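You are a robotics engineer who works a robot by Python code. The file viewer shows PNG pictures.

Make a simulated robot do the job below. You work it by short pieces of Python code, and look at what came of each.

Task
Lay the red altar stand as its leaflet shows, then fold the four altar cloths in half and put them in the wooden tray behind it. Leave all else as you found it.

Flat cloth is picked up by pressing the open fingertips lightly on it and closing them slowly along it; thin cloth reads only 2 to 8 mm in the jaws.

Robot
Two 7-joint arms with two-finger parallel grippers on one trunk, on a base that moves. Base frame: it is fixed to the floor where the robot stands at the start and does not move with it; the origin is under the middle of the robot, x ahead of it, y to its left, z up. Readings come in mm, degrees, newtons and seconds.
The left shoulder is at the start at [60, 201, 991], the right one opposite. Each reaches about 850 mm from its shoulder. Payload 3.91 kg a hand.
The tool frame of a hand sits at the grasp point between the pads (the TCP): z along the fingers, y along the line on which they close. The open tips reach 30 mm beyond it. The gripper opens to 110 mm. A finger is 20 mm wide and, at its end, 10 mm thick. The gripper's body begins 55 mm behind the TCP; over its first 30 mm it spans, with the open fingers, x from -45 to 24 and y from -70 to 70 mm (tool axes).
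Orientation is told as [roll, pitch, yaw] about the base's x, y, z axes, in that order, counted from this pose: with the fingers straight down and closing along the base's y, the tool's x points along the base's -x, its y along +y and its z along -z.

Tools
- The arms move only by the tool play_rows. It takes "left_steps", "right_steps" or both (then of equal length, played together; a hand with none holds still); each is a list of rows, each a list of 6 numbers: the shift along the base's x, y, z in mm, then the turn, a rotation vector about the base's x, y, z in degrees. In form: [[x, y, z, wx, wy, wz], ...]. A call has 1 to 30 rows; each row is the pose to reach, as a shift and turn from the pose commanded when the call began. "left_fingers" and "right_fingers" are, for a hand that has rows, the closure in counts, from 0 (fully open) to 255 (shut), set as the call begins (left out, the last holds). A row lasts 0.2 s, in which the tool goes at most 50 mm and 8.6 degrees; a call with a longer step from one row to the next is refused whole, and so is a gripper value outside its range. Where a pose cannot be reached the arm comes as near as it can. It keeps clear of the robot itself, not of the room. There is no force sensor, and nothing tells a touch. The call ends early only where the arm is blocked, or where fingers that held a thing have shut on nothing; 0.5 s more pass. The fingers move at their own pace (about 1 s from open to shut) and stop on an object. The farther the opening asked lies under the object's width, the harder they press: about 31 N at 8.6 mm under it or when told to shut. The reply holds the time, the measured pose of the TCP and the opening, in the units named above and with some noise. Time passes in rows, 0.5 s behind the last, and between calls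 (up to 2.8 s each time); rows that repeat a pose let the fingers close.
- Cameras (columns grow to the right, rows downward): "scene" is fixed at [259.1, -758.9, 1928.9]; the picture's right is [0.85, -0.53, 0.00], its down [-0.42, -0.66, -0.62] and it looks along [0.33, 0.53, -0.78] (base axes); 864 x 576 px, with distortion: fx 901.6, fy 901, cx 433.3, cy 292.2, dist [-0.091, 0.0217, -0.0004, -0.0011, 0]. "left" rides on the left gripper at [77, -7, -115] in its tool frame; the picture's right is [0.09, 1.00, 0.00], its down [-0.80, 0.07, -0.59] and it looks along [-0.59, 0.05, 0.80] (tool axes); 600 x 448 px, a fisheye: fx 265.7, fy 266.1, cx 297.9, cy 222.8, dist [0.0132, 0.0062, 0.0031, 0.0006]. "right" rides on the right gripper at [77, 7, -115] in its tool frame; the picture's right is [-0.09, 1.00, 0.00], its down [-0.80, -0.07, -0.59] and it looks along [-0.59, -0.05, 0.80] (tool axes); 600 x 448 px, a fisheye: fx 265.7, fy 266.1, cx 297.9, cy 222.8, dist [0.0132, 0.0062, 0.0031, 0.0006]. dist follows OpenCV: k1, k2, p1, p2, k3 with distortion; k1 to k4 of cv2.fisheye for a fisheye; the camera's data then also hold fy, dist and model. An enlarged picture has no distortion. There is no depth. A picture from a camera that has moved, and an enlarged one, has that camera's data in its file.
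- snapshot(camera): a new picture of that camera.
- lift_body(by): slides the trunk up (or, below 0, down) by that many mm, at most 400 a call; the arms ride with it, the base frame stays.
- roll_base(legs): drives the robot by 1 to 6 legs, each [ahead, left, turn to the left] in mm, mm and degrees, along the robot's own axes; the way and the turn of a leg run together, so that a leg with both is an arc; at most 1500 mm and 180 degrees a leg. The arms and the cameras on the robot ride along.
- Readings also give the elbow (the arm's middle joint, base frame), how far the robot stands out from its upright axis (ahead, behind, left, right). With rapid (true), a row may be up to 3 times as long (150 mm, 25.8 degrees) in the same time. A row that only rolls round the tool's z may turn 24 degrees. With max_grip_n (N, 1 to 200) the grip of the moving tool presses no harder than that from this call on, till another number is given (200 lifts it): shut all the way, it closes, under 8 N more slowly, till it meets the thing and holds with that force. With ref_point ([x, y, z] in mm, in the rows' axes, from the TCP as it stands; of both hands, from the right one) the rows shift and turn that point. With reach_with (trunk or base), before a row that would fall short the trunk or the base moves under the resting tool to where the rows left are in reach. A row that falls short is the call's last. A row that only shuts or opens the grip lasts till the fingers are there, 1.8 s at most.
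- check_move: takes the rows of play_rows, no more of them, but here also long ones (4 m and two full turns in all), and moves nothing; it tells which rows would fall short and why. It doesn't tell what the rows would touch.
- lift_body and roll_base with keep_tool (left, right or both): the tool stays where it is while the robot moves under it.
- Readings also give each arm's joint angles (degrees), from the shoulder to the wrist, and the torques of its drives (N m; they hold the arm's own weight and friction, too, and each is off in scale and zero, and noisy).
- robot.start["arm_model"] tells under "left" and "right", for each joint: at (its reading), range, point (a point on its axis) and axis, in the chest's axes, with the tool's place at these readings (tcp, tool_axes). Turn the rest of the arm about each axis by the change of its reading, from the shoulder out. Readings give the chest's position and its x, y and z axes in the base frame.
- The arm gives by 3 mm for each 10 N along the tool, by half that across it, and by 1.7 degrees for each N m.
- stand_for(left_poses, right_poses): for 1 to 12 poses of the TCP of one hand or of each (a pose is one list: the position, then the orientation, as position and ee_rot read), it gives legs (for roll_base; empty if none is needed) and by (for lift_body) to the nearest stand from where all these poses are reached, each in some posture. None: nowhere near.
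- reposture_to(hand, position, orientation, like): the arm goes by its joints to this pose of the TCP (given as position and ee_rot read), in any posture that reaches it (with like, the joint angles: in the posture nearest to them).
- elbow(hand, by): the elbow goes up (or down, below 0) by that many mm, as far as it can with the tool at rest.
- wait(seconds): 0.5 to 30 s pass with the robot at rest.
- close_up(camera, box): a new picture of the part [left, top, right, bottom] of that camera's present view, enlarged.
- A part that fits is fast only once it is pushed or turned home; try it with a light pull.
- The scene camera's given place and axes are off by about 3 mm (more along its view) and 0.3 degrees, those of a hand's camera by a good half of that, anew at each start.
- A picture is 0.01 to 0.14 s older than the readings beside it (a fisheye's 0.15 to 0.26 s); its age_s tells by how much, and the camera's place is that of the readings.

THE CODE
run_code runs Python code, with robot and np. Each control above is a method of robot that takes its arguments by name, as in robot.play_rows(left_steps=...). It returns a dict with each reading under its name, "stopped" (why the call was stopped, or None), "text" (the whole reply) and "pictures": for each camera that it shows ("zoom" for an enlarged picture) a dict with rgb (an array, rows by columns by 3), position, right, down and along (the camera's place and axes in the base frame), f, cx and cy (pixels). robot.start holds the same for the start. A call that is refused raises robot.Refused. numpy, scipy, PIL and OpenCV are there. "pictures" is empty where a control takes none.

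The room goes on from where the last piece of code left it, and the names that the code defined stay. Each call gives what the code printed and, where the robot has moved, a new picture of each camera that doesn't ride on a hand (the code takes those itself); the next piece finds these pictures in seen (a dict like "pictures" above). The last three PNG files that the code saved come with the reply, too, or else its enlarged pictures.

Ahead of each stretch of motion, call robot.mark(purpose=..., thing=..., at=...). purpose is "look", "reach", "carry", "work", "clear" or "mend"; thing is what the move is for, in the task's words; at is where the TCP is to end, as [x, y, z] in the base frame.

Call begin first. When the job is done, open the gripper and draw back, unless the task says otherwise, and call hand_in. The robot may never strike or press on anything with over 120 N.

Request:
begin()

```text
The code runs in /workdir/runs/start0.
time_s: 0.0
left_position: [445.7, -12.6, 1007.4]
left_ee_rot: [0.0, 0.0, 0.0]
left_finger_gap: 110.2
left_joint angles: [-39.0, 35.2, -4.9, 81.7, -14.1, 75.2, 39.7]
left_joint torques: [-4.47, -12.29, 1.94, -5.46, 0.02, -0.08, -0.06]
left_elbow: [212.0, 181.0, 1293.0]
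right_position: [380.2, -332.4, 1008.3]
right_ee_rot: [0.0, 0.0, 0.1]
right_finger_gap: 110.2
right_joint angles: [0.5, 3.6, -8.0, 101.9, -20.3, 72.5, -2.9]
right_joint torques: [-2.88, -7.22, 1.99, -5.77, 0.11, -0.03, -0.17]
right_elbow: [81.0, -317.0, 1308.0]
trunk travel left (down, up): [-435.0, 155.0]
robot x, y, heading: [-2.9, -0.5, 0.1]
stands out: [500.0, 290.0, 300.0, 400.0]
chest position: [1.5, -0.8, 991.0]
chest axes: [[1.0, 0.0, -0.0015], [0.0, 1.0, 0.0008], [0.0015, -0.0008, 1.0]]
at 0 s; pictures: scene
```

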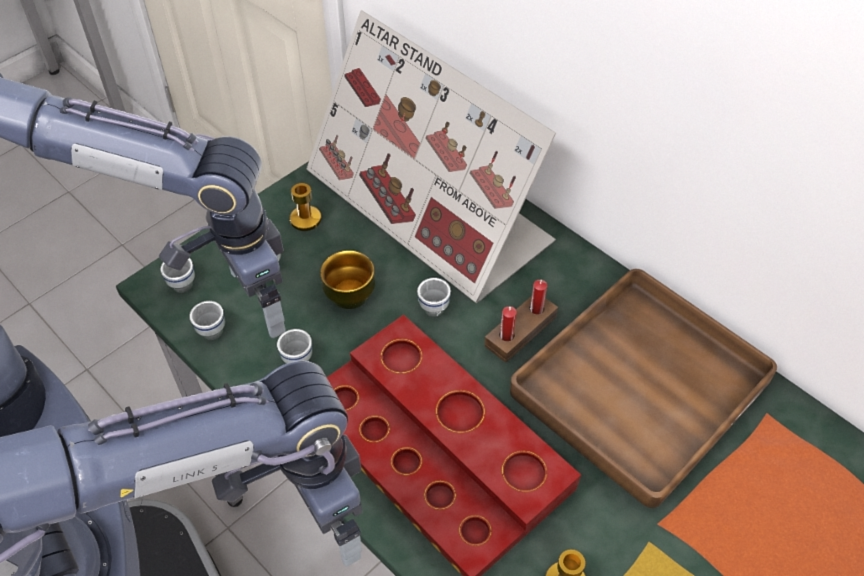

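```python
from PIL import Image
import cv2, json
print(robot.start.keys())
print({k:v for k,v in robot.start['pictures']['scene'].items() if k!='rgb'})
print(robot.start['arm_model'])
def save(p,name): Image.fromarray(np.asarray(p['rgb']).astype(np.uint8)).save(name)
z=robot.close_up(camera='scene',box=[295,0,565,310]); print(z['text']); save(z['pictures']['zoom'],'z0.png')
L=robot.snapshot(camera='left'); save(L['pictures']['left'],'l0.png')
R=robot.snapshot(camera='right'); save(R['pictures']['right'],'r0.png')
print({k:v for k,v in L['pictures']['left'].items() if k!='rgb'})
```

```text
dict_keys(['stopped', 'text', 'time_s', 'left_position', 'left_ee_rot', 'left_finger_gap', 'left_joint angles', 'left_joint torques', 'left_elbow', 'right_position', 'right_ee_rot', 'right_finger_gap', 'right_joint angles', 'right_joint torques', 'right_elbow', 'trunk travel left (down, up)', 'robot x, y, heading', 'stands out', 'chest position', 'chest axes', 'pictures', 'arm_model'])
{'position': array([ 259.1, -758.9, 1928.9]), 'right': array([ 0.8472, -0.5312,  0.    ]), 'down': array([-0.4168, -0.6648, -0.62  ]), 'along': array([ 0.3293,  0.5253, -0.7846]), 'f': 901.6, 'cx': 433.3, 'cy': 292.2, 'fy': 901.0, 'dist': array([-0.091 ,  0.0217, -0.0004, -0.0011,  0.    ]), 'model': 'radial', 'age_s': 0.026}
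{'left': {'at': [-38.96, 35.23, -4.93, 81.67, -14.05, 75.23, 39.71], 'range': [[-129.0, 129.0], [-84.0, 118.0], [-147.0, 147.0], [2.0, 152.0], [-164.0, 164.0], [-115.0, 115.0], [-172.0, 172.0]], 'point': [[58.7, 146.9, -151.0], [58.5, 202.2, 0.1], [103.8, 196.1, 90.6], [209.6, 182.0, 301.8], [284.0, 120.3, 276.6], [442.0, -10.7, 223.0], [442.2, -10.8, 153.0]], 'axis': [[-0.0015, 0.3437, 0.9391], [0.6293, 0.7302, -0.2662], [-0.4472, 0.0599, -0.8925], [0.5724, 0.7859, -0.234], [-0.7449, 0.6176, 0.2524], [0.6385, 0.7697, 0.001], [-0.0026, 0.0009, 1.0]], 'slides': [False, False, False, False, False, False, False], 'tcp': [442.5, -10.9, 18.0], 'tool_axes': [[-1.0, -0.0005, -0.0026], [-0.0005, 1.0, -0.0009], [0.0026, -0.0009, -1.0]]}, 'right': {'at': [0.54, 3.6, -8.02, 101.89, -20.34, 72.49, -2.85], 'range': [[-129.0, 129.0], [-84.0, 118.0], [-147.0, 147.0], [2.0, 152.0], [-164.0, 164.0], [-115.0, 115.0], [-172.0, 172.0]], 'point': [[58.7, -145.5, -150.8], [58.5, -200.6, 0.5], [64.7, -235.3, 95.6], [79.2, -316.2, 317.4], [174.4, -320.8, 287.6], [376.6, -330.4, 224.3], [376.8, -330.5, 154.3]], 'axis': [[0.0015, 0.3421, -0.9397], [0.0089, 0.9396, 0.3421], [0.0613, -0.342, 0.9377], [0.1481, 0.9322, 0.3303], [0.9533, -0.0456, -0.2986], [0.0473, 0.9989, -0.0015], [0.0023, -0.0016, -1.0]], 'slides': [False, False, False, False, False, False, False], 'tcp': [377.1, -330.8, 19.3], 'tool_axes': [[-1.0, -0.0025, -0.0023], [-0.0025, 1.0, -0.0016], [0.0023, -0.0016, -1.0]]}}
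1.84 times; it has an f, cx and cy of its own
{'position': array([ 369.1,  -20.2, 1122.9]), 'right': array([-0.0887,  0.9961,  0.0013]), 'down': array([0.8009, 0.0706, 0.5948]), 'along': array([ 0.5923,  0.0538, -0.804 ]), 'f': 265.7, 'cx': 297.9, 'cy': 222.8, 'fy': 266.1, 'dist': array([0.0132, 0.0062, 0.0031, 0.0006]), 'model': 'fisheye', 'age_s': 0.172}
at 0 s; pictures: z0.png, l0.png, r0.png
```

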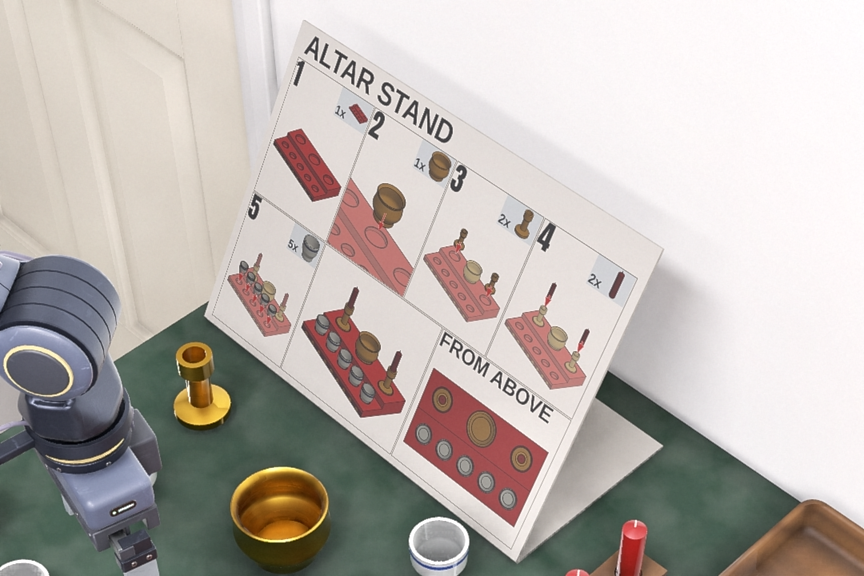

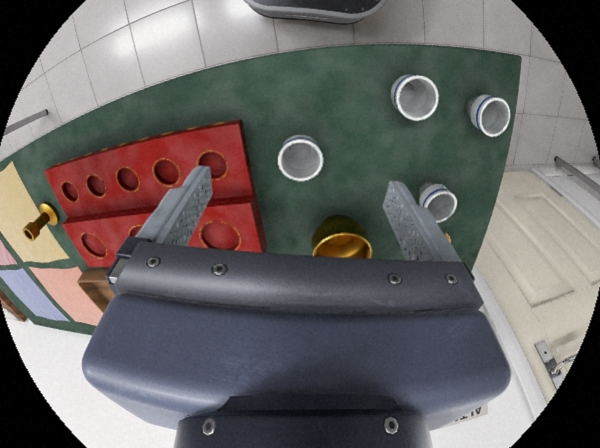

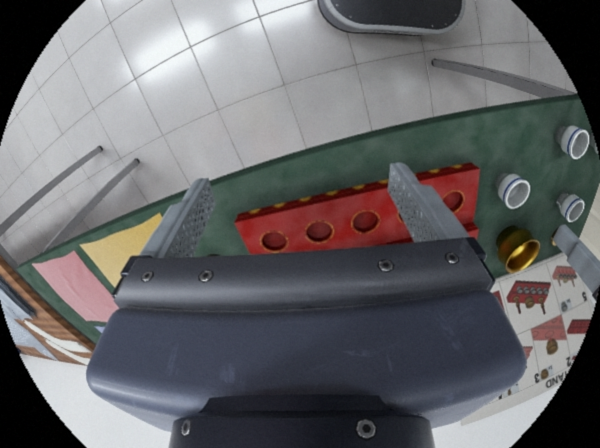

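```python
for i,b in enumerate([[305,100,435,230],[405,165,505,305],[415,70,545,220]]):
    z=robot.close_up(camera='scene',box=b); print(z['text']); save(z['pictures']['zoom'],f'z{i}.png')
print({k:v for k,v in z['pictures']['zoom'].items() if k!='rgb'})
```

```text
4.39 times; it has an f, cx and cy of its own
4.10 times; it has an f, cx and cy of its own
3.80 times; it has an f, cx and cy of its own
{'position': array([ 259.1, -758.9, 1928.9]), 'right': array([ 0.8472, -0.5312,  0.    ]), 'down': array([-0.4168, -0.6648, -0.62  ]), 'along': array([ 0.3293,  0.5253, -0.7846]), 'f': 3426.1, 'cx': 252.9, 'cy': 850.5, 'age_s': 0.026}
at 0 s; pictures: z0.png, z1.png, z2.png
```

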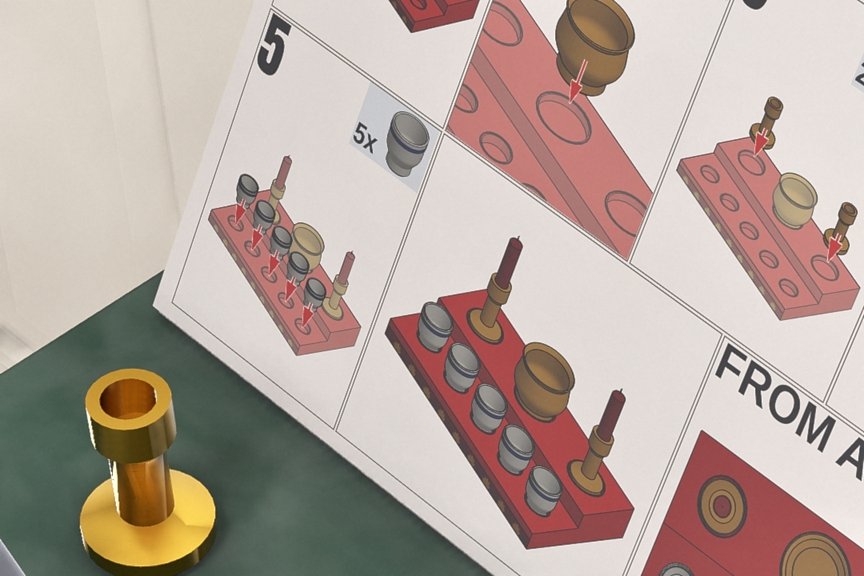

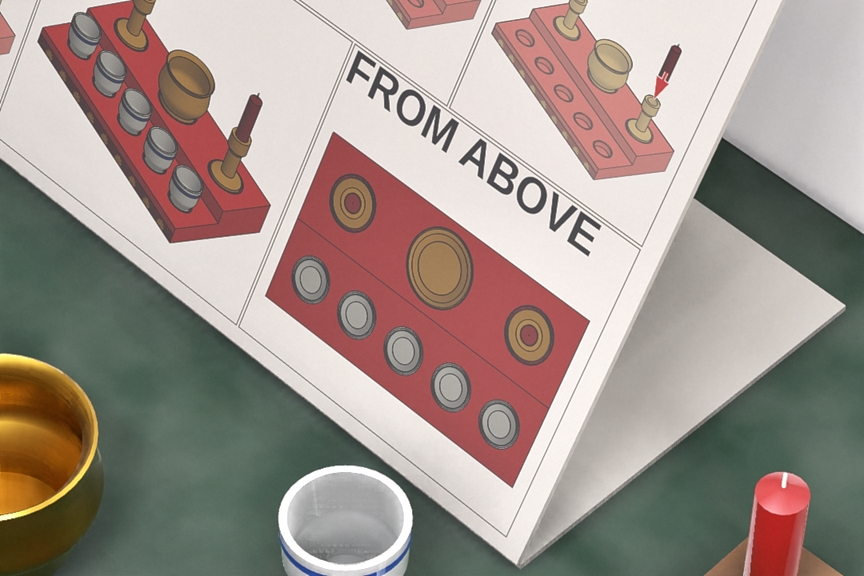

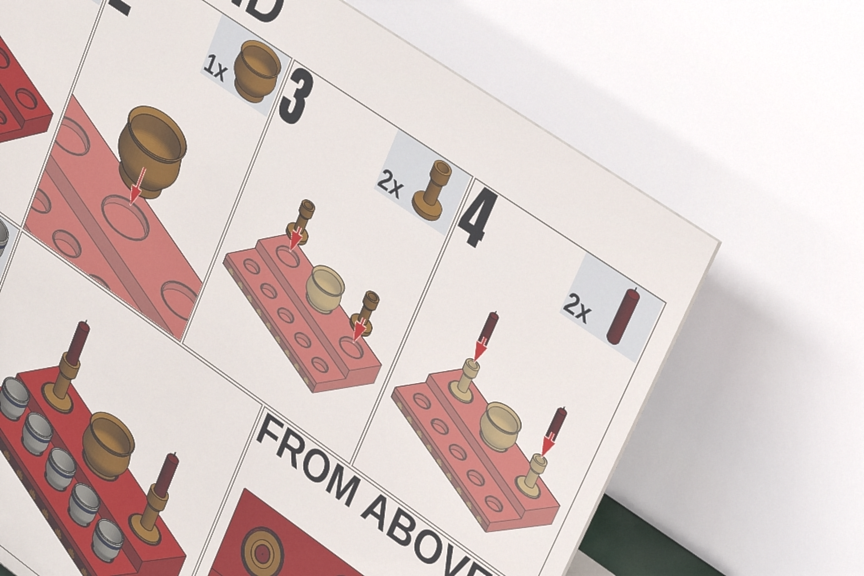

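```python
for i,b in enumerate([[140,160,390,380],[300,270,600,576],[520,260,864,576]]):
    z=robot.close_up(camera='scene',box=b); print(z['text']); save(z['pictures']['zoom'],f'z{i}.png')
```

```text
2.59 times; it has an f, cx and cy of its own
1.86 times; it has an f, cx and cy of its own
1.77 times; it has an f, cx and cy of its own
at 0 s; pictures: z0.png, z1.png, z2.png
```

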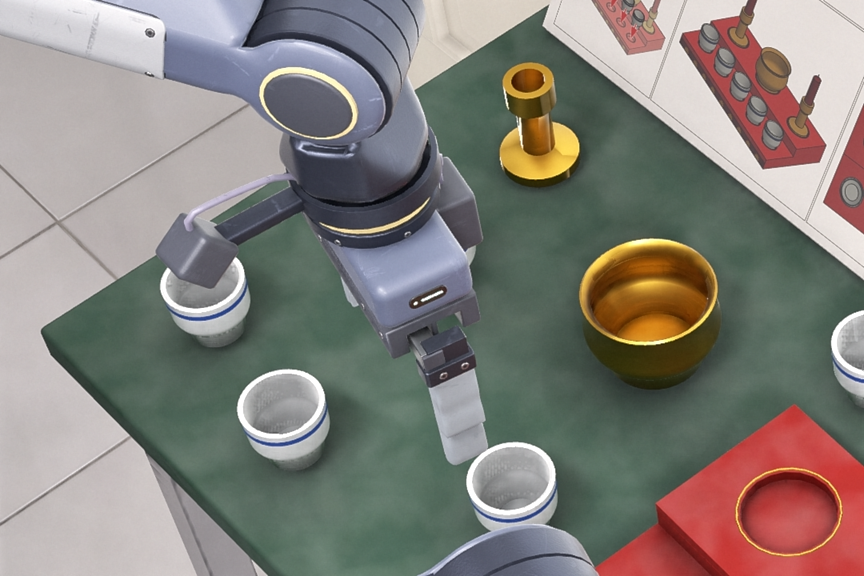

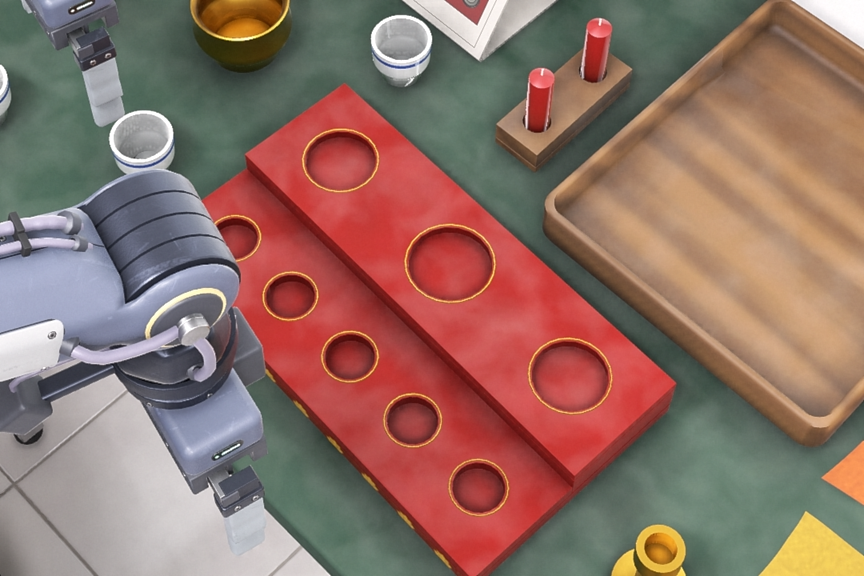

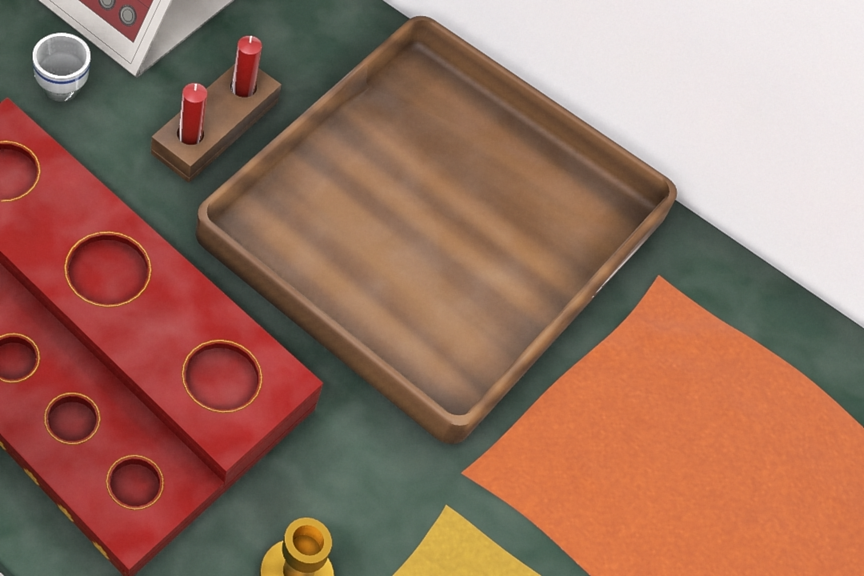

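```python
def ray(p,u,v):
    f=p['f']; fy=p.get('fy',f) or f
    m=p.get('model',None)
    K=np.array([[f,0,p['cx']],[0,fy,p['cy']],[0,0,1.]])
    pt=np.array([[[u,v]]],float)
    if m=='fisheye':
        x=(u-p['cx'])/f; y=(v-p['cy'])/fy; rd=np.hypot(x,y); k=p['dist']; th=rd
        for _ in range(20):
            g=th*(1+k[0]*th**2+k[1]*th**4+k[2]*th**6+k[3]*th**8)-rd
            dg=1+3*k[0]*th**2+5*k[1]*th**4+7*k[2]*th**6+9*k[3]*th**8
            th-=g/dg
        s=np.sin(th)/max(rd,1e-9); d=np.array([x*s,y*s,np.cos(th)])
    elif m=='radial':
        x,y=cv2.undistortPointsIter(pt,K,np.array(p['dist']),None,None,(3,50,1e-9))[0,0]; d=np.array([x,y,1])
    else:
        d=np.array([(u-p['cx'])/f,(v-p['cy'])/fy,1])
    w=d[0]*np.array(p['right'])+d[1]*np.array(p['down'])+d[2]*np.array(p['along'])
    return np.array(p['position'],float), w/np.linalg.norm(w)
def proj(p,P):
    P=np.asarray(P,float); D=P-np.array(p['position'])
    X=D@np.array(p['right']);Y=D@np.array(p['down']);Z=D@np.array(p['along'])
    f=p['f']; fy=p.get('fy',f) or f; m=p.get('model',None)
    if m=='fisheye':
        r=np.hypot(X,Y); th=np.arctan2(r,Z); k=p['dist']
        rd=th*(1+k[0]*th**2+k[1]*th**4+k[2]*th**6+k[3]*th**8)
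        x=X/np.maximum(r,1e-9)*rd; y=Y/np.maximum(r,1e-9)*rd
    else:
        x=X/Z;y=Y/Z
        if m=='radial':
            k1,k2,p1,p2,k3=p['dist']; r2=x*x+y*y; c=1+k1*r2+k2*r2**2+k3*r2**3
            x,y=x*c+2*p1*x*y+p2*(r2+2*x*x), y*c+p1*(r2+2*y*y)+2*p2*x*y
    return np.stack([p['cx']+f*x,p['cy']+fy*y],-1)
def onz(p,u,v,z):
    o,d=ray(p,u,v); return o+d*(z-o[2])/d[2]
def tri(obs):
    A=np.zeros((3,3));b=np.zeros(3); rs=[]
    for p,u,v in obs:
        o,d=ray(p,u,v); M=np.eye(3)-np.outer(d,d); A+=M;b+=M@o; rs.append((o,M))
    X=np.linalg.solve(A,b)
    return X.round(1),[round(float(np.linalg.norm(M@(X-o))),1) for o,M in rs]
def ortho(p,z,xr,yr,s=1.0,grid=50,name=None):
    # picture up = +x, picture left = +y
    xs=np.arange(xr[1],xr[0],-1/s); ys=np.arange(yr[1],yr[0],-1/s)
    X,Y=np.meshgrid(xs,ys,indexing='ij'); P=np.stack([X,Y,np.full_like(X,z)],-1)
    uv=proj(p,P).astype(np.float32)
    im=cv2.remap(np.ascontiguousarray(p['rgb']).astype(np.uint8),uv[...,0],uv[...,1],cv2.INTER_CUBIC)
    if grid:
        for x in np.arange(np.ceil(xr[0]/grid)*grid,xr[1],grid):
            r=int(round((xr[1]-x)*s)); cv2.line(im,(0,r),(8,r),(0,255,255),1); cv2.putText(im,str(int(x)),(10,r+4),0,0.35,(0,255,255),1)
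            for y in np.arange(np.ceil(yr[0]/grid)*grid,yr[1],grid):
                c=int(round((yr[1]-y)*s)); cv2.drawMarker(im,(c,r),(0,255,255),cv2.MARKER_CROSS,5,1)
        for y in np.arange(np.ceil(yr[0]/grid)*grid,yr[1],grid):
            c=int(round((yr[1]-y)*s)); cv2.putText(im,str(int(y)),(c-14,12),0,0.35,(0,255,255),1)
    if name: Image.fromarray(im).save(name)
    return im
S0=robot.start['pictures']['scene']; L0=L['pictures']['left']; R0=R['pictures']['right']
def big(p,name,box=None,k=2):
    im=np.asarray(p['rgb']).astype(np.uint8)
    if box: im=im[box[1]:box[3],box[0]:box[2]]
    Image.fromarray(cv2.resize(im,None,fx=k,fy=k,interpolation=cv2.INTER_CUBIC)).save(name)
big(L0,'l0.png');big(R0,'r0.png')
print(tri([(S0,116,288),(L0,521,56)]))
print('cup',tri([(S0,294,344),(L0,300,160),(R0,517,193)]))
print('cup',tri([(S0,207,315),(L0,416,98),(R0,578,143)]))
```

```text
(array([301.9, 260.1, 820.3]), [1.4, 1.4])
cup (array([485.5,  -5.8, 844.5]), [3.8, 1.5, 5.1])
cup (array([396.1, 111.2, 844.6]), [5.2, 1.2, 6.0])
at 0 s; pictures: l0.png, r0.png
```

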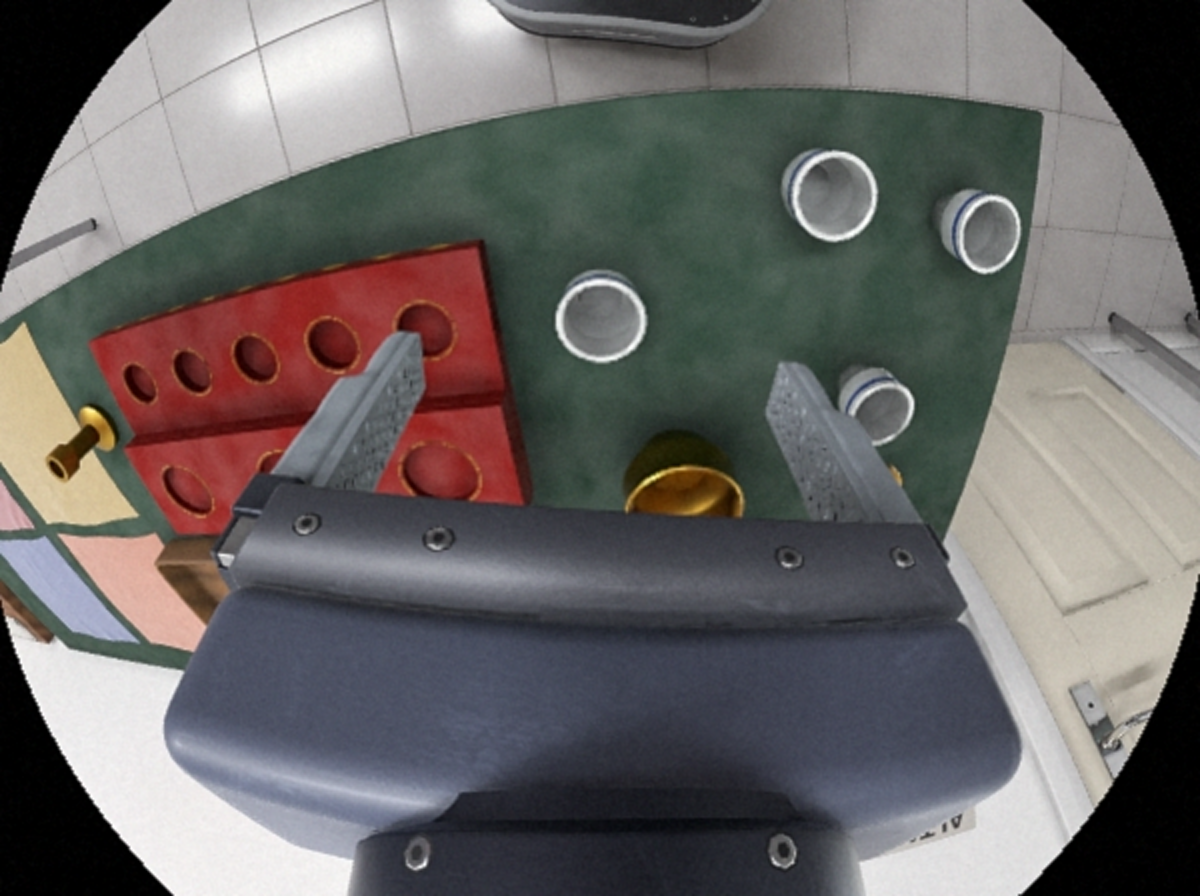

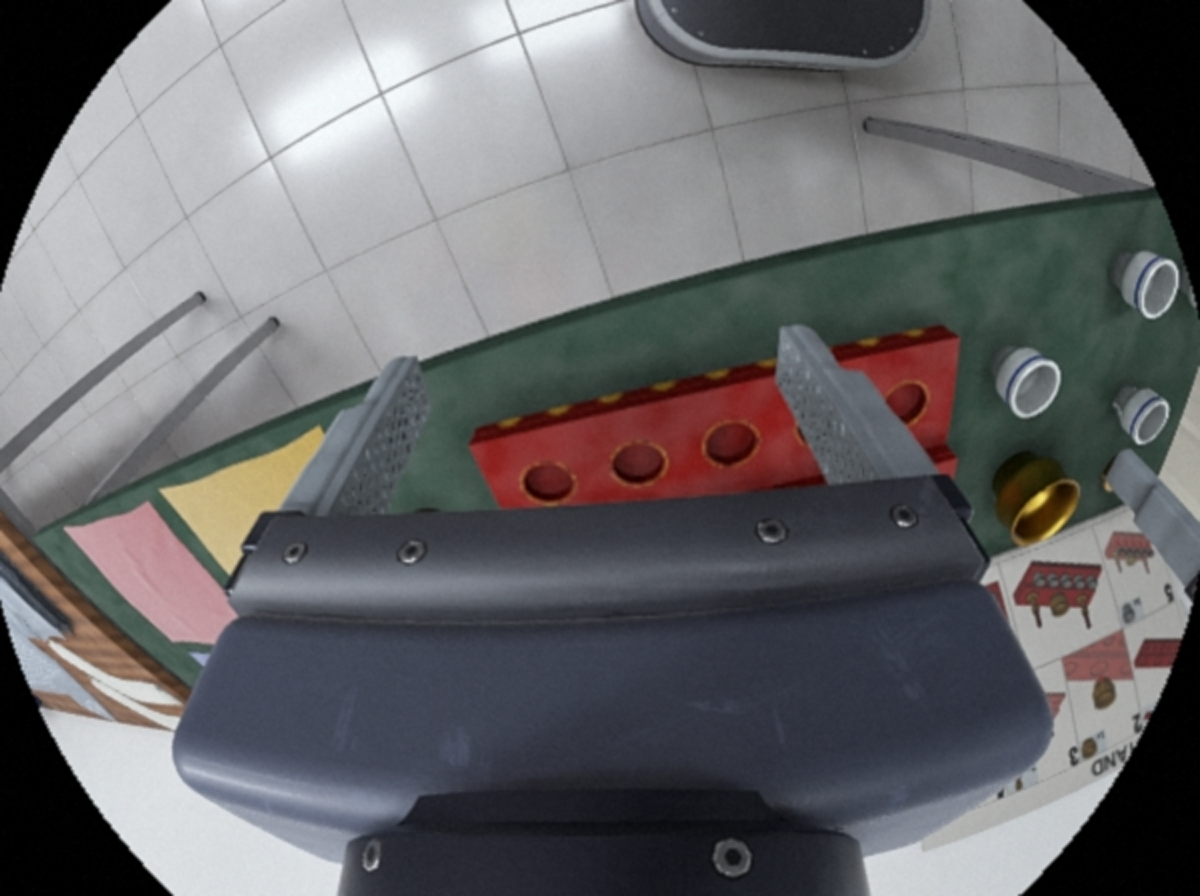

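```python
def zoom(cam,box,name=None):
    z=robot.close_up(camera=cam,box=[int(b) for b in box]); p=z['pictures']['zoom']
    if name: save(p,name)
    return p
ZL1=zoom('left',[40,100,280,280],'z0.png'); ZL2=zoom('left',[260,40,540,270],'z1.png'); ZR1=zoom('right',[220,130,500,280],'z2.png')
for p in (ZL1,ZL2,ZR1): print(p['rgb'].shape,{k:v for k,v in p.items() if k!='rgb'})
```

```text
(600, 600, 3) {'position': array([ 369.1,  -20.2, 1122.9]), 'right': array([-0.0887,  0.9961,  0.0013]), 'down': array([0.8009, 0.0706, 0.5948]), 'along': array([ 0.5923,  0.0538, -0.804 ]), 'f': 401.5, 'cx': 627.0, 'cy': 385.2, 'age_s': 0.172}
(600, 600, 3) {'position': array([ 369.1,  -20.2, 1122.9]), 'right': array([-0.0887,  0.9961,  0.0013]), 'down': array([0.8009, 0.0706, 0.5948]), 'along': array([ 0.5923,  0.0538, -0.804 ]), 'f': 341.0, 'cx': 57.8, 'cy': 462.1, 'age_s': 0.172}
(600, 600, 3) {'position': array([ 302.6, -324.9, 1123.9]), 'right': array([8.530e-02, 9.963e-01, 5.000e-04]), 'down': array([ 0.8014, -0.069 ,  0.5942]), 'along': array([ 0.592 , -0.0502, -0.8044]), 'f': 461.3, 'cx': 144.7, 'cy': 341.8, 'age_s': 0.223}
at 0 s; pictures: z0.png, z1.png, z2.png
```

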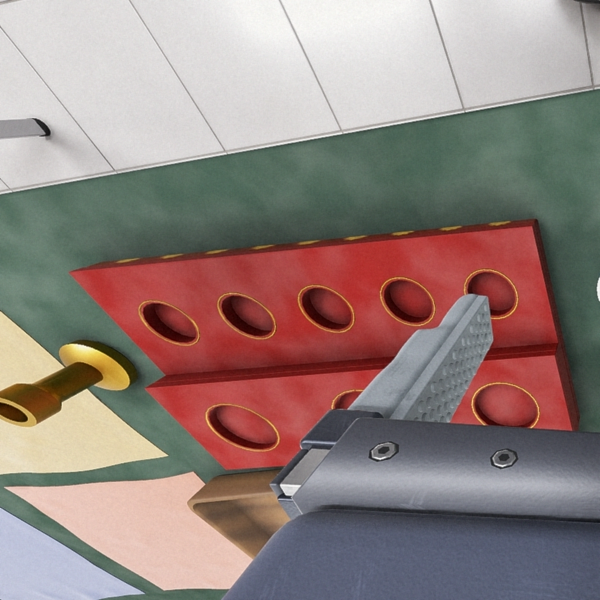

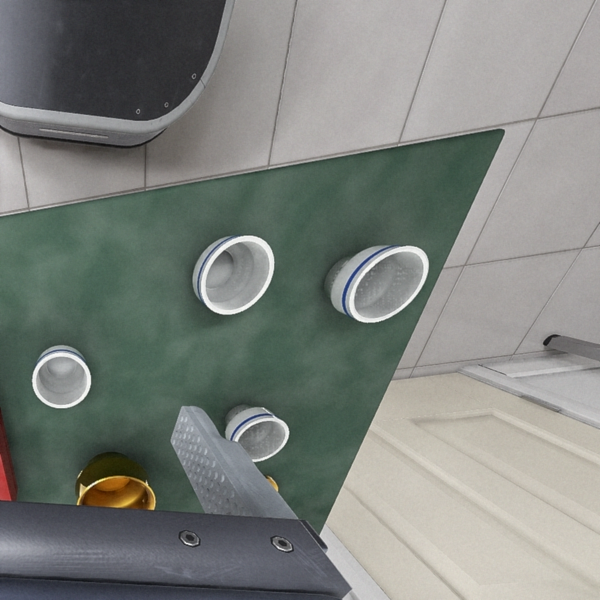

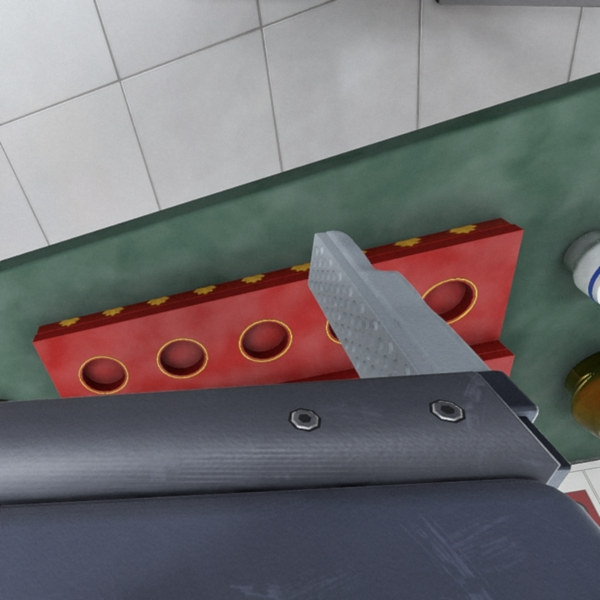

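```python
ZS1=zoom('scene',[320,310,590,576],'z0.png')
def rays(p,uv):
    uv=np.asarray(uv,float)
    if p.get('model'): return np.array([ray(p,u,v)[1] for u,v in uv])
    d=np.c_[(uv[:,0]-p['cx'])/p['f'],(uv[:,1]-p['cy'])/p['f'],np.ones(len(uv))]
    w=d@np.array([p['right'],p['down'],p['along']]); return w/np.linalg.norm(w,axis=1)[:,None]
def onzs(p,uv,z):
    d=rays(p,uv);o=np.array(p['position']); return o+d*((z-o[2])/d[:,2])[:,None]
def cfit(P):
    P=P[:,:2]; keep=np.ones(len(P),bool)
    for _ in range(6):
        Q=P[keep]; A=np.c_[2*Q,np.ones(len(Q))]; s=np.linalg.lstsq(A,(Q**2).sum(1),rcond=None)[0]
        c=s[:2]; r=np.sqrt(s[2]+c@c); e=np.linalg.norm(P-c,axis=1)-r; keep=np.abs(e)<max(2.2*e[keep].std(),0.5)
    return c,r,e[keep].std()
def goldpts(p,u,v,R):
    im=np.asarray(p['rgb']).astype(float); r,g,b=im[...,0],im[...,1],im[...,2]
    m=(g>0.55*r)&(g>b*1.35)&(r>110)&(r>g)
    vv,uu=np.nonzero(m); k=np.hypot(uu-u,vv-v)<R
    return np.c_[uu[k],vv[k]]
print(ZS1['rgb'].shape)
for z in (810,820,830,840):
  print('z',z)
  for p,l in ((ZL1,[(168,323,38),(247,315,36),(326,308,36),(408,300,36)]),(ZR1,[(103,375,30),(182,357,32),(265,340,33)])):
    print([ (lambda c,r,e:(c.round(1).tolist(),round(r,1),round(e,2)))(*cfit(onzs(p,goldpts(p,u,v,R),z))) for u,v,R in l])
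```

```text
(576, 864, 3)
z 810
[([567.8, -401.3], np.float64(21.4), np.float64(0.57)), ([554.9, -331.1], np.float64(21.3), np.float64(0.59)), ([542.1, -260.8], np.float64(21.4), np.float64(0.44)), ([529.2, -190.6], np.float64(21.4), np.float64(0.44))]
[([567.3, -384.7], np.float64(21.5), np.float64(0.75)), ([554.3, -314.0], np.float64(21.4), np.float64(0.8)), ([541.3, -243.3], np.float64(21.5), np.float64(0.71))]
z 820
[([561.5, -389.1], np.float64(20.7), np.float64(0.56)), ([549.0, -321.2], np.float64(20.6), np.float64(0.57)), ([536.6, -253.2], np.float64(20.7), np.float64(0.43)), ([524.1, -185.2], np.float64(20.7), np.float64(0.43))]
[([558.9, -382.8], np.float64(20.8), np.float64(0.72)), ([546.3, -314.3], np.float64(20.7), np.float64(0.77)), ([533.7, -245.9], np.float64(20.8), np.float64(0.68))]
z 830
[([555.1, -376.9], np.float64(20.0), np.float64(0.54)), ([543.0, -311.2], np.float64(19.9), np.float64(0.55)), ([531.0, -245.5], np.float64(20.0), np.float64(0.41)), ([519.0, -179.7], np.float64(20.0), np.float64(0.41))]
[([550.5, -380.9], np.float64(20.1), np.float64(0.7)), ([538.3, -314.7], np.float64(20.0), np.float64(0.75)), ([526.1, -248.5], np.float64(20.1), np.float64(0.66))]
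z 840
[([548.8, -364.8], np.float64(19.3), np.float64(0.52)), ([537.1, -301.3], np.float64(19.3), np.float64(0.53)), ([525.5, -237.8], np.float64(19.3), np.float64(0.4)), ([513.8, -174.3], np.float64(19.3), np.float64(0.4))]
[([542.0, -379.0], np.float64(19.4), np.float64(0.68)), ([530.2, -315.0], np.float64(19.4), np.float64(0.72)), ([518.5, -251.1], np.float64(19.4), np.float64(0.64))]
at 0 s; pictures: z0.png
```

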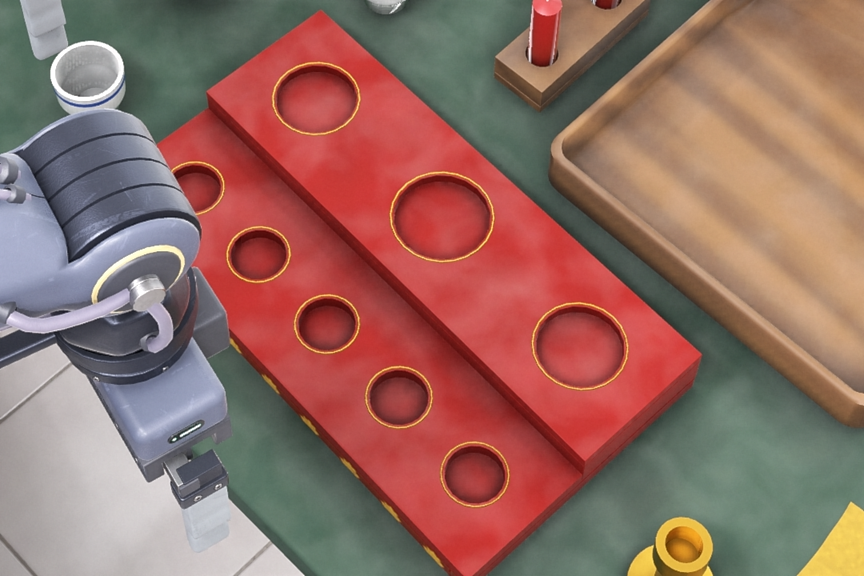

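```python
fmt=lambda c,r,e:(c.round(1).tolist(),round(float(r),1),round(float(e),2))
for z in (820,827,835,845,855):
  print('z',z)
  print(' S low',[fmt(*cfit(onzs(ZS1,goldpts(ZS1,u,v,R),z))) for u,v,R in [(475,474,42),(399,397,42),(327,324,42),(258,254,42)]])
  print(' S hi',[fmt(*cfit(onzs(ZS1,goldpts(ZS1,u,v,R),z))) for u,v,R in [(580,346,58),(442,216,60),(316,98,55)]])
  print(' L hi',[fmt(*cfit(onzs(ZL1,goldpts(ZL1,u,v,R),z))) for u,v,R in [(243,427,44),(505,407,42)]])
print('stand corner low near-left top',tri([(ZL1,532,225),(ZR1,523,229)]),'bottom',tri([(ZL1,537.5,219.5),(ZR1,501,218.5)]))
print('stand corner low near-right top',tri([(ZL1,69,271),(ZR1,33,341.5)]))
print('yellow corner',tri([(ZL1,170,457),(ZS1,852,503)]))
print('table corner',tri([(ZL2,506,129),(S0,116,288)]))
```

```text
z 820
 S low [([560.5, -380.7], 20.5, 0.4), ([548.5, -313.5], 20.4, 0.46), ([536.6, -246.3], 20.4, 0.46), ([524.7, -179.1], 20.5, 0.49)]
 S hi [([664.7, -344.8], 30.0, 0.46), ([642.4, -218.9], 34.0, 0.53), ([620.0, -93.1], 30.0, 0.56)]
 L hi [([680.6, -384.4], 31.9, 0.8), ([631.6, -116.2], 32.0, 0.73)]
z 827
 S low [([558.6, -383.1], 20.3, 0.4), ([546.7, -316.3], 20.3, 0.46), ([534.9, -249.6], 20.3, 0.46), ([523.0, -182.8], 20.3, 0.49)]
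 S hi [([662.1, -347.4], 29.8, 0.45), ([640.0, -222.3], 33.8, 0.52), ([617.7, -97.3], 29.8, 0.55)]
 L hi [([673.4, -376.0], 31.2, 0.79), ([625.5, -114.0], 31.3, 0.72)]
z 835
 S low [([556.4, -385.8], 20.2, 0.4), ([544.6, -319.6], 20.2, 0.45), ([532.9, -253.3], 20.2, 0.45), ([521.1, -187.0], 20.2, 0.48)]
 S hi [([659.2, -350.4], 29.6, 0.45), ([637.2, -226.2], 33.6, 0.52), ([615.1, -102.1], 29.5, 0.55)]
 L hi [([665.2, -366.4], 30.4, 0.76), ([618.6, -111.4], 30.4, 0.7)]
z 845
 S low [([553.7, -389.2], 20.0, 0.39), ([542.0, -323.6], 20.0, 0.45), ([530.4, -257.9], 20.0, 0.45), ([518.7, -192.2], 20.0, 0.48)]
 S hi [([655.6, -354.1], 29.3, 0.45), ([633.7, -231.1], 33.3, 0.52), ([611.9, -108.1], 29.3, 0.54)]
 L hi [([654.9, -354.4], 29.3, 0.74), ([609.9, -108.3], 29.4, 0.67)]
z 855
 S low [([551.0, -392.7], 19.8, 0.39), ([539.4, -327.6], 19.8, 0.45), ([527.9, -262.5], 19.8, 0.44), ([516.3, -197.4], 19.8, 0.47)]
 S hi [([651.9, -357.8], 29.0, 0.44), ([630.3, -236.0], 33.0, 0.51), ([608.6, -114.1], 29.0, 0.54)]
 L hi [([644.6, -342.3], 28.2, 0.71), ([601.2, -105.1], 28.3, 0.65)]
stand corner low near-left top (array([450.6, -79.4, 826.7]), [2.0, 2.0]) bottom (array([452.4, -79.6, 803.9]), [2.2, 2.2])
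stand corner low near-right top (array([ 517.7, -434.4,  822.9]), [1.4, 1.4])
yellow corner (array([ 752.4, -511.7,  800.6]), [1.7, 1.7])
table corner (array([301.9, 261.6, 819.1]), [1.7, 1.7])
at 0 s; pictures: none, as the robot has not moved
```

```python
ortho(S0,803,(200,1200),(-800,400),s=0.9,grid=100,name='o0.png')
ortho(L0,803,(200,1300),(-1400,400),s=0.6,grid=100,name='o1.png')
ortho(R0,803,(200,1300),(-1400,400),s=0.6,grid=100,name='o2.png')
```

```text
at 0 s; pictures: o0.png, o1.png, o2.png
```

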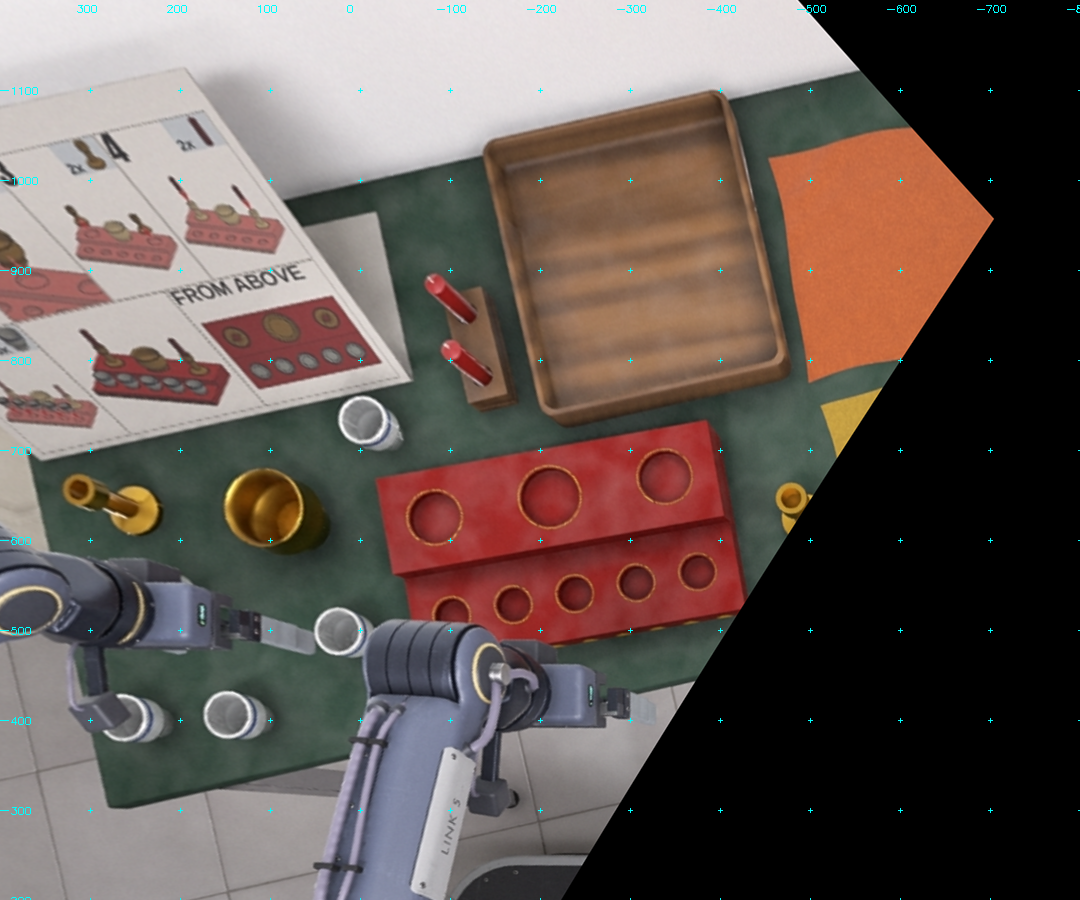

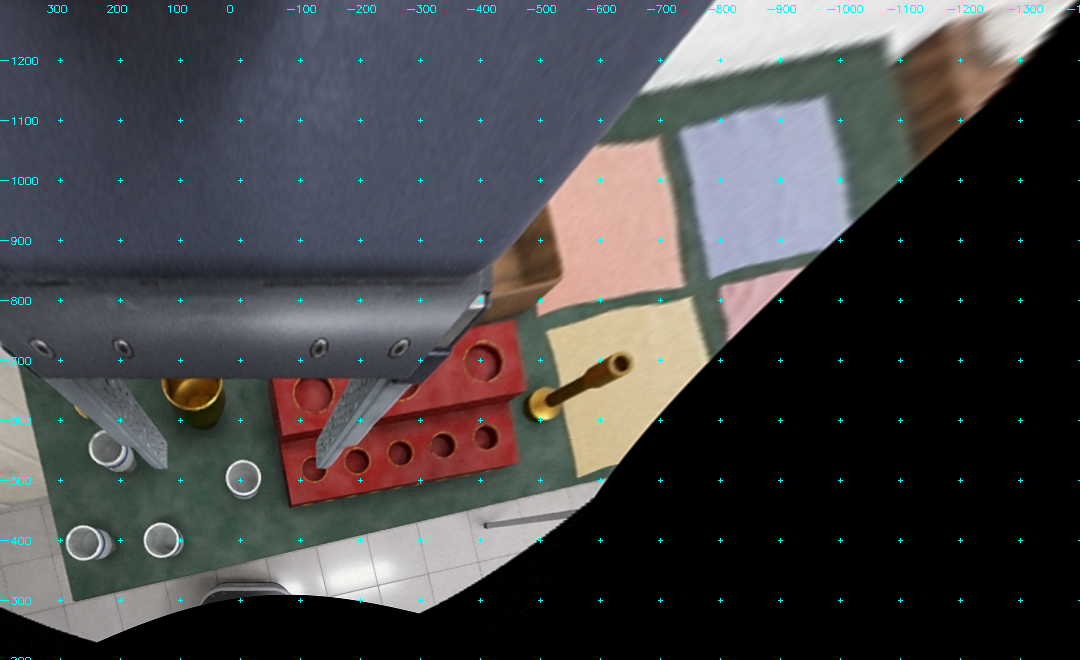

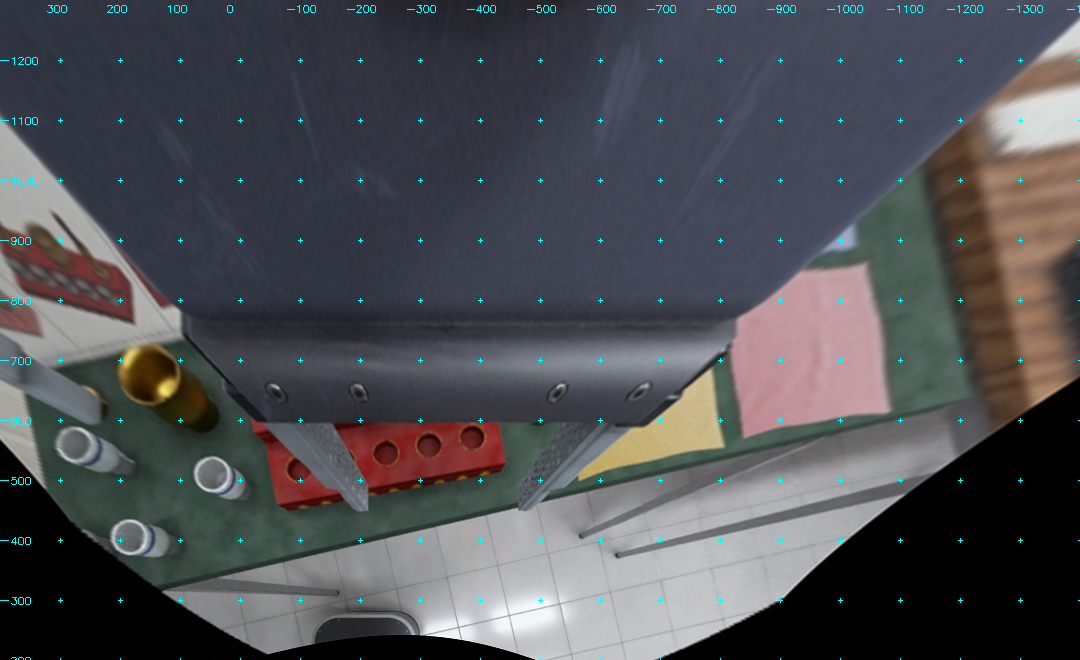

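```python
ZB=zoom('scene',[276,230,420,326],'z0.png'); ZC=zoom('scene',[450,268,594,364],'z1.png'); ZK=zoom('scene',[234,160,378,256],'z2.png')
for p in (ZB,ZC,ZK): print(p['f'],p['cx'],p['cy'])
```

```text
5390.6 943.2 373.0
5384.4 -99.7 144.9
5362.6 1192.2 791.3
at 0 s; pictures: z0.png, z1.png, z2.png
```

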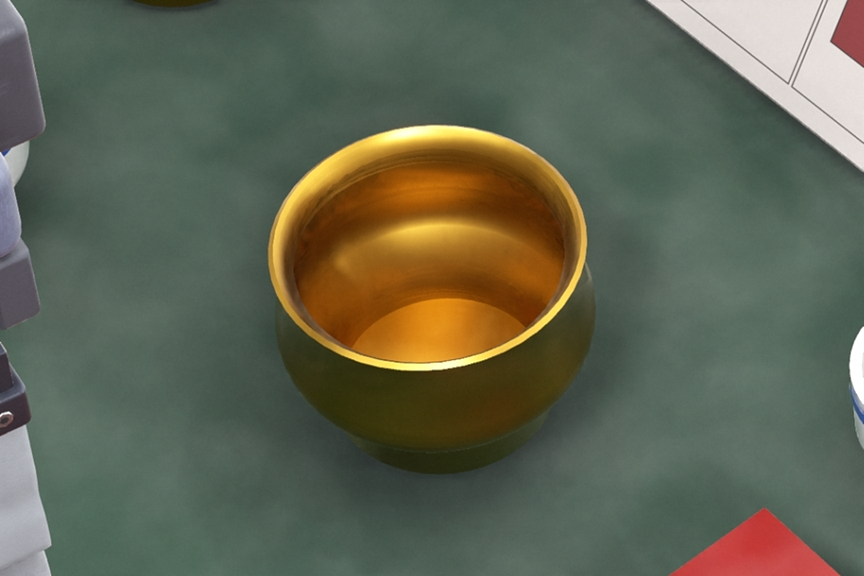

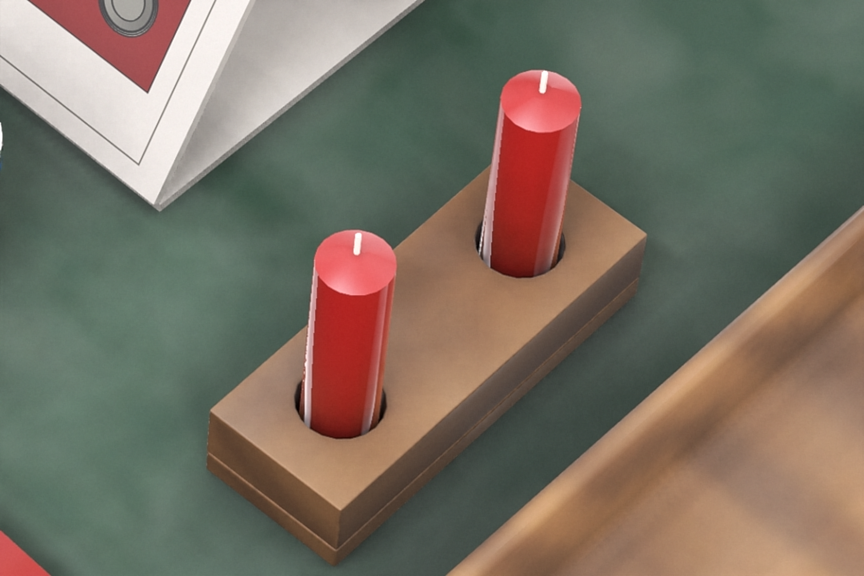

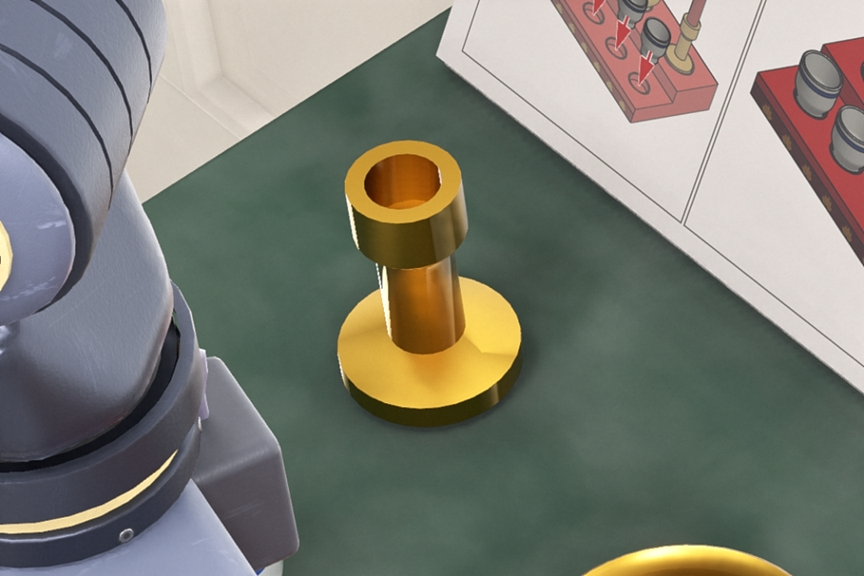

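```python
ZU=zoom('scene',[130,250,274,346],'z0.png'); ZU5=zoom('scene',[362,250,506,346],'z1.png'); ZT=zoom('scene',[0,280,330,576],'z2.png')
ZK2=zoom('scene',[500,480,644,576])
```

```text
at 0 s; pictures: z0.png, z1.png, z2.png
```

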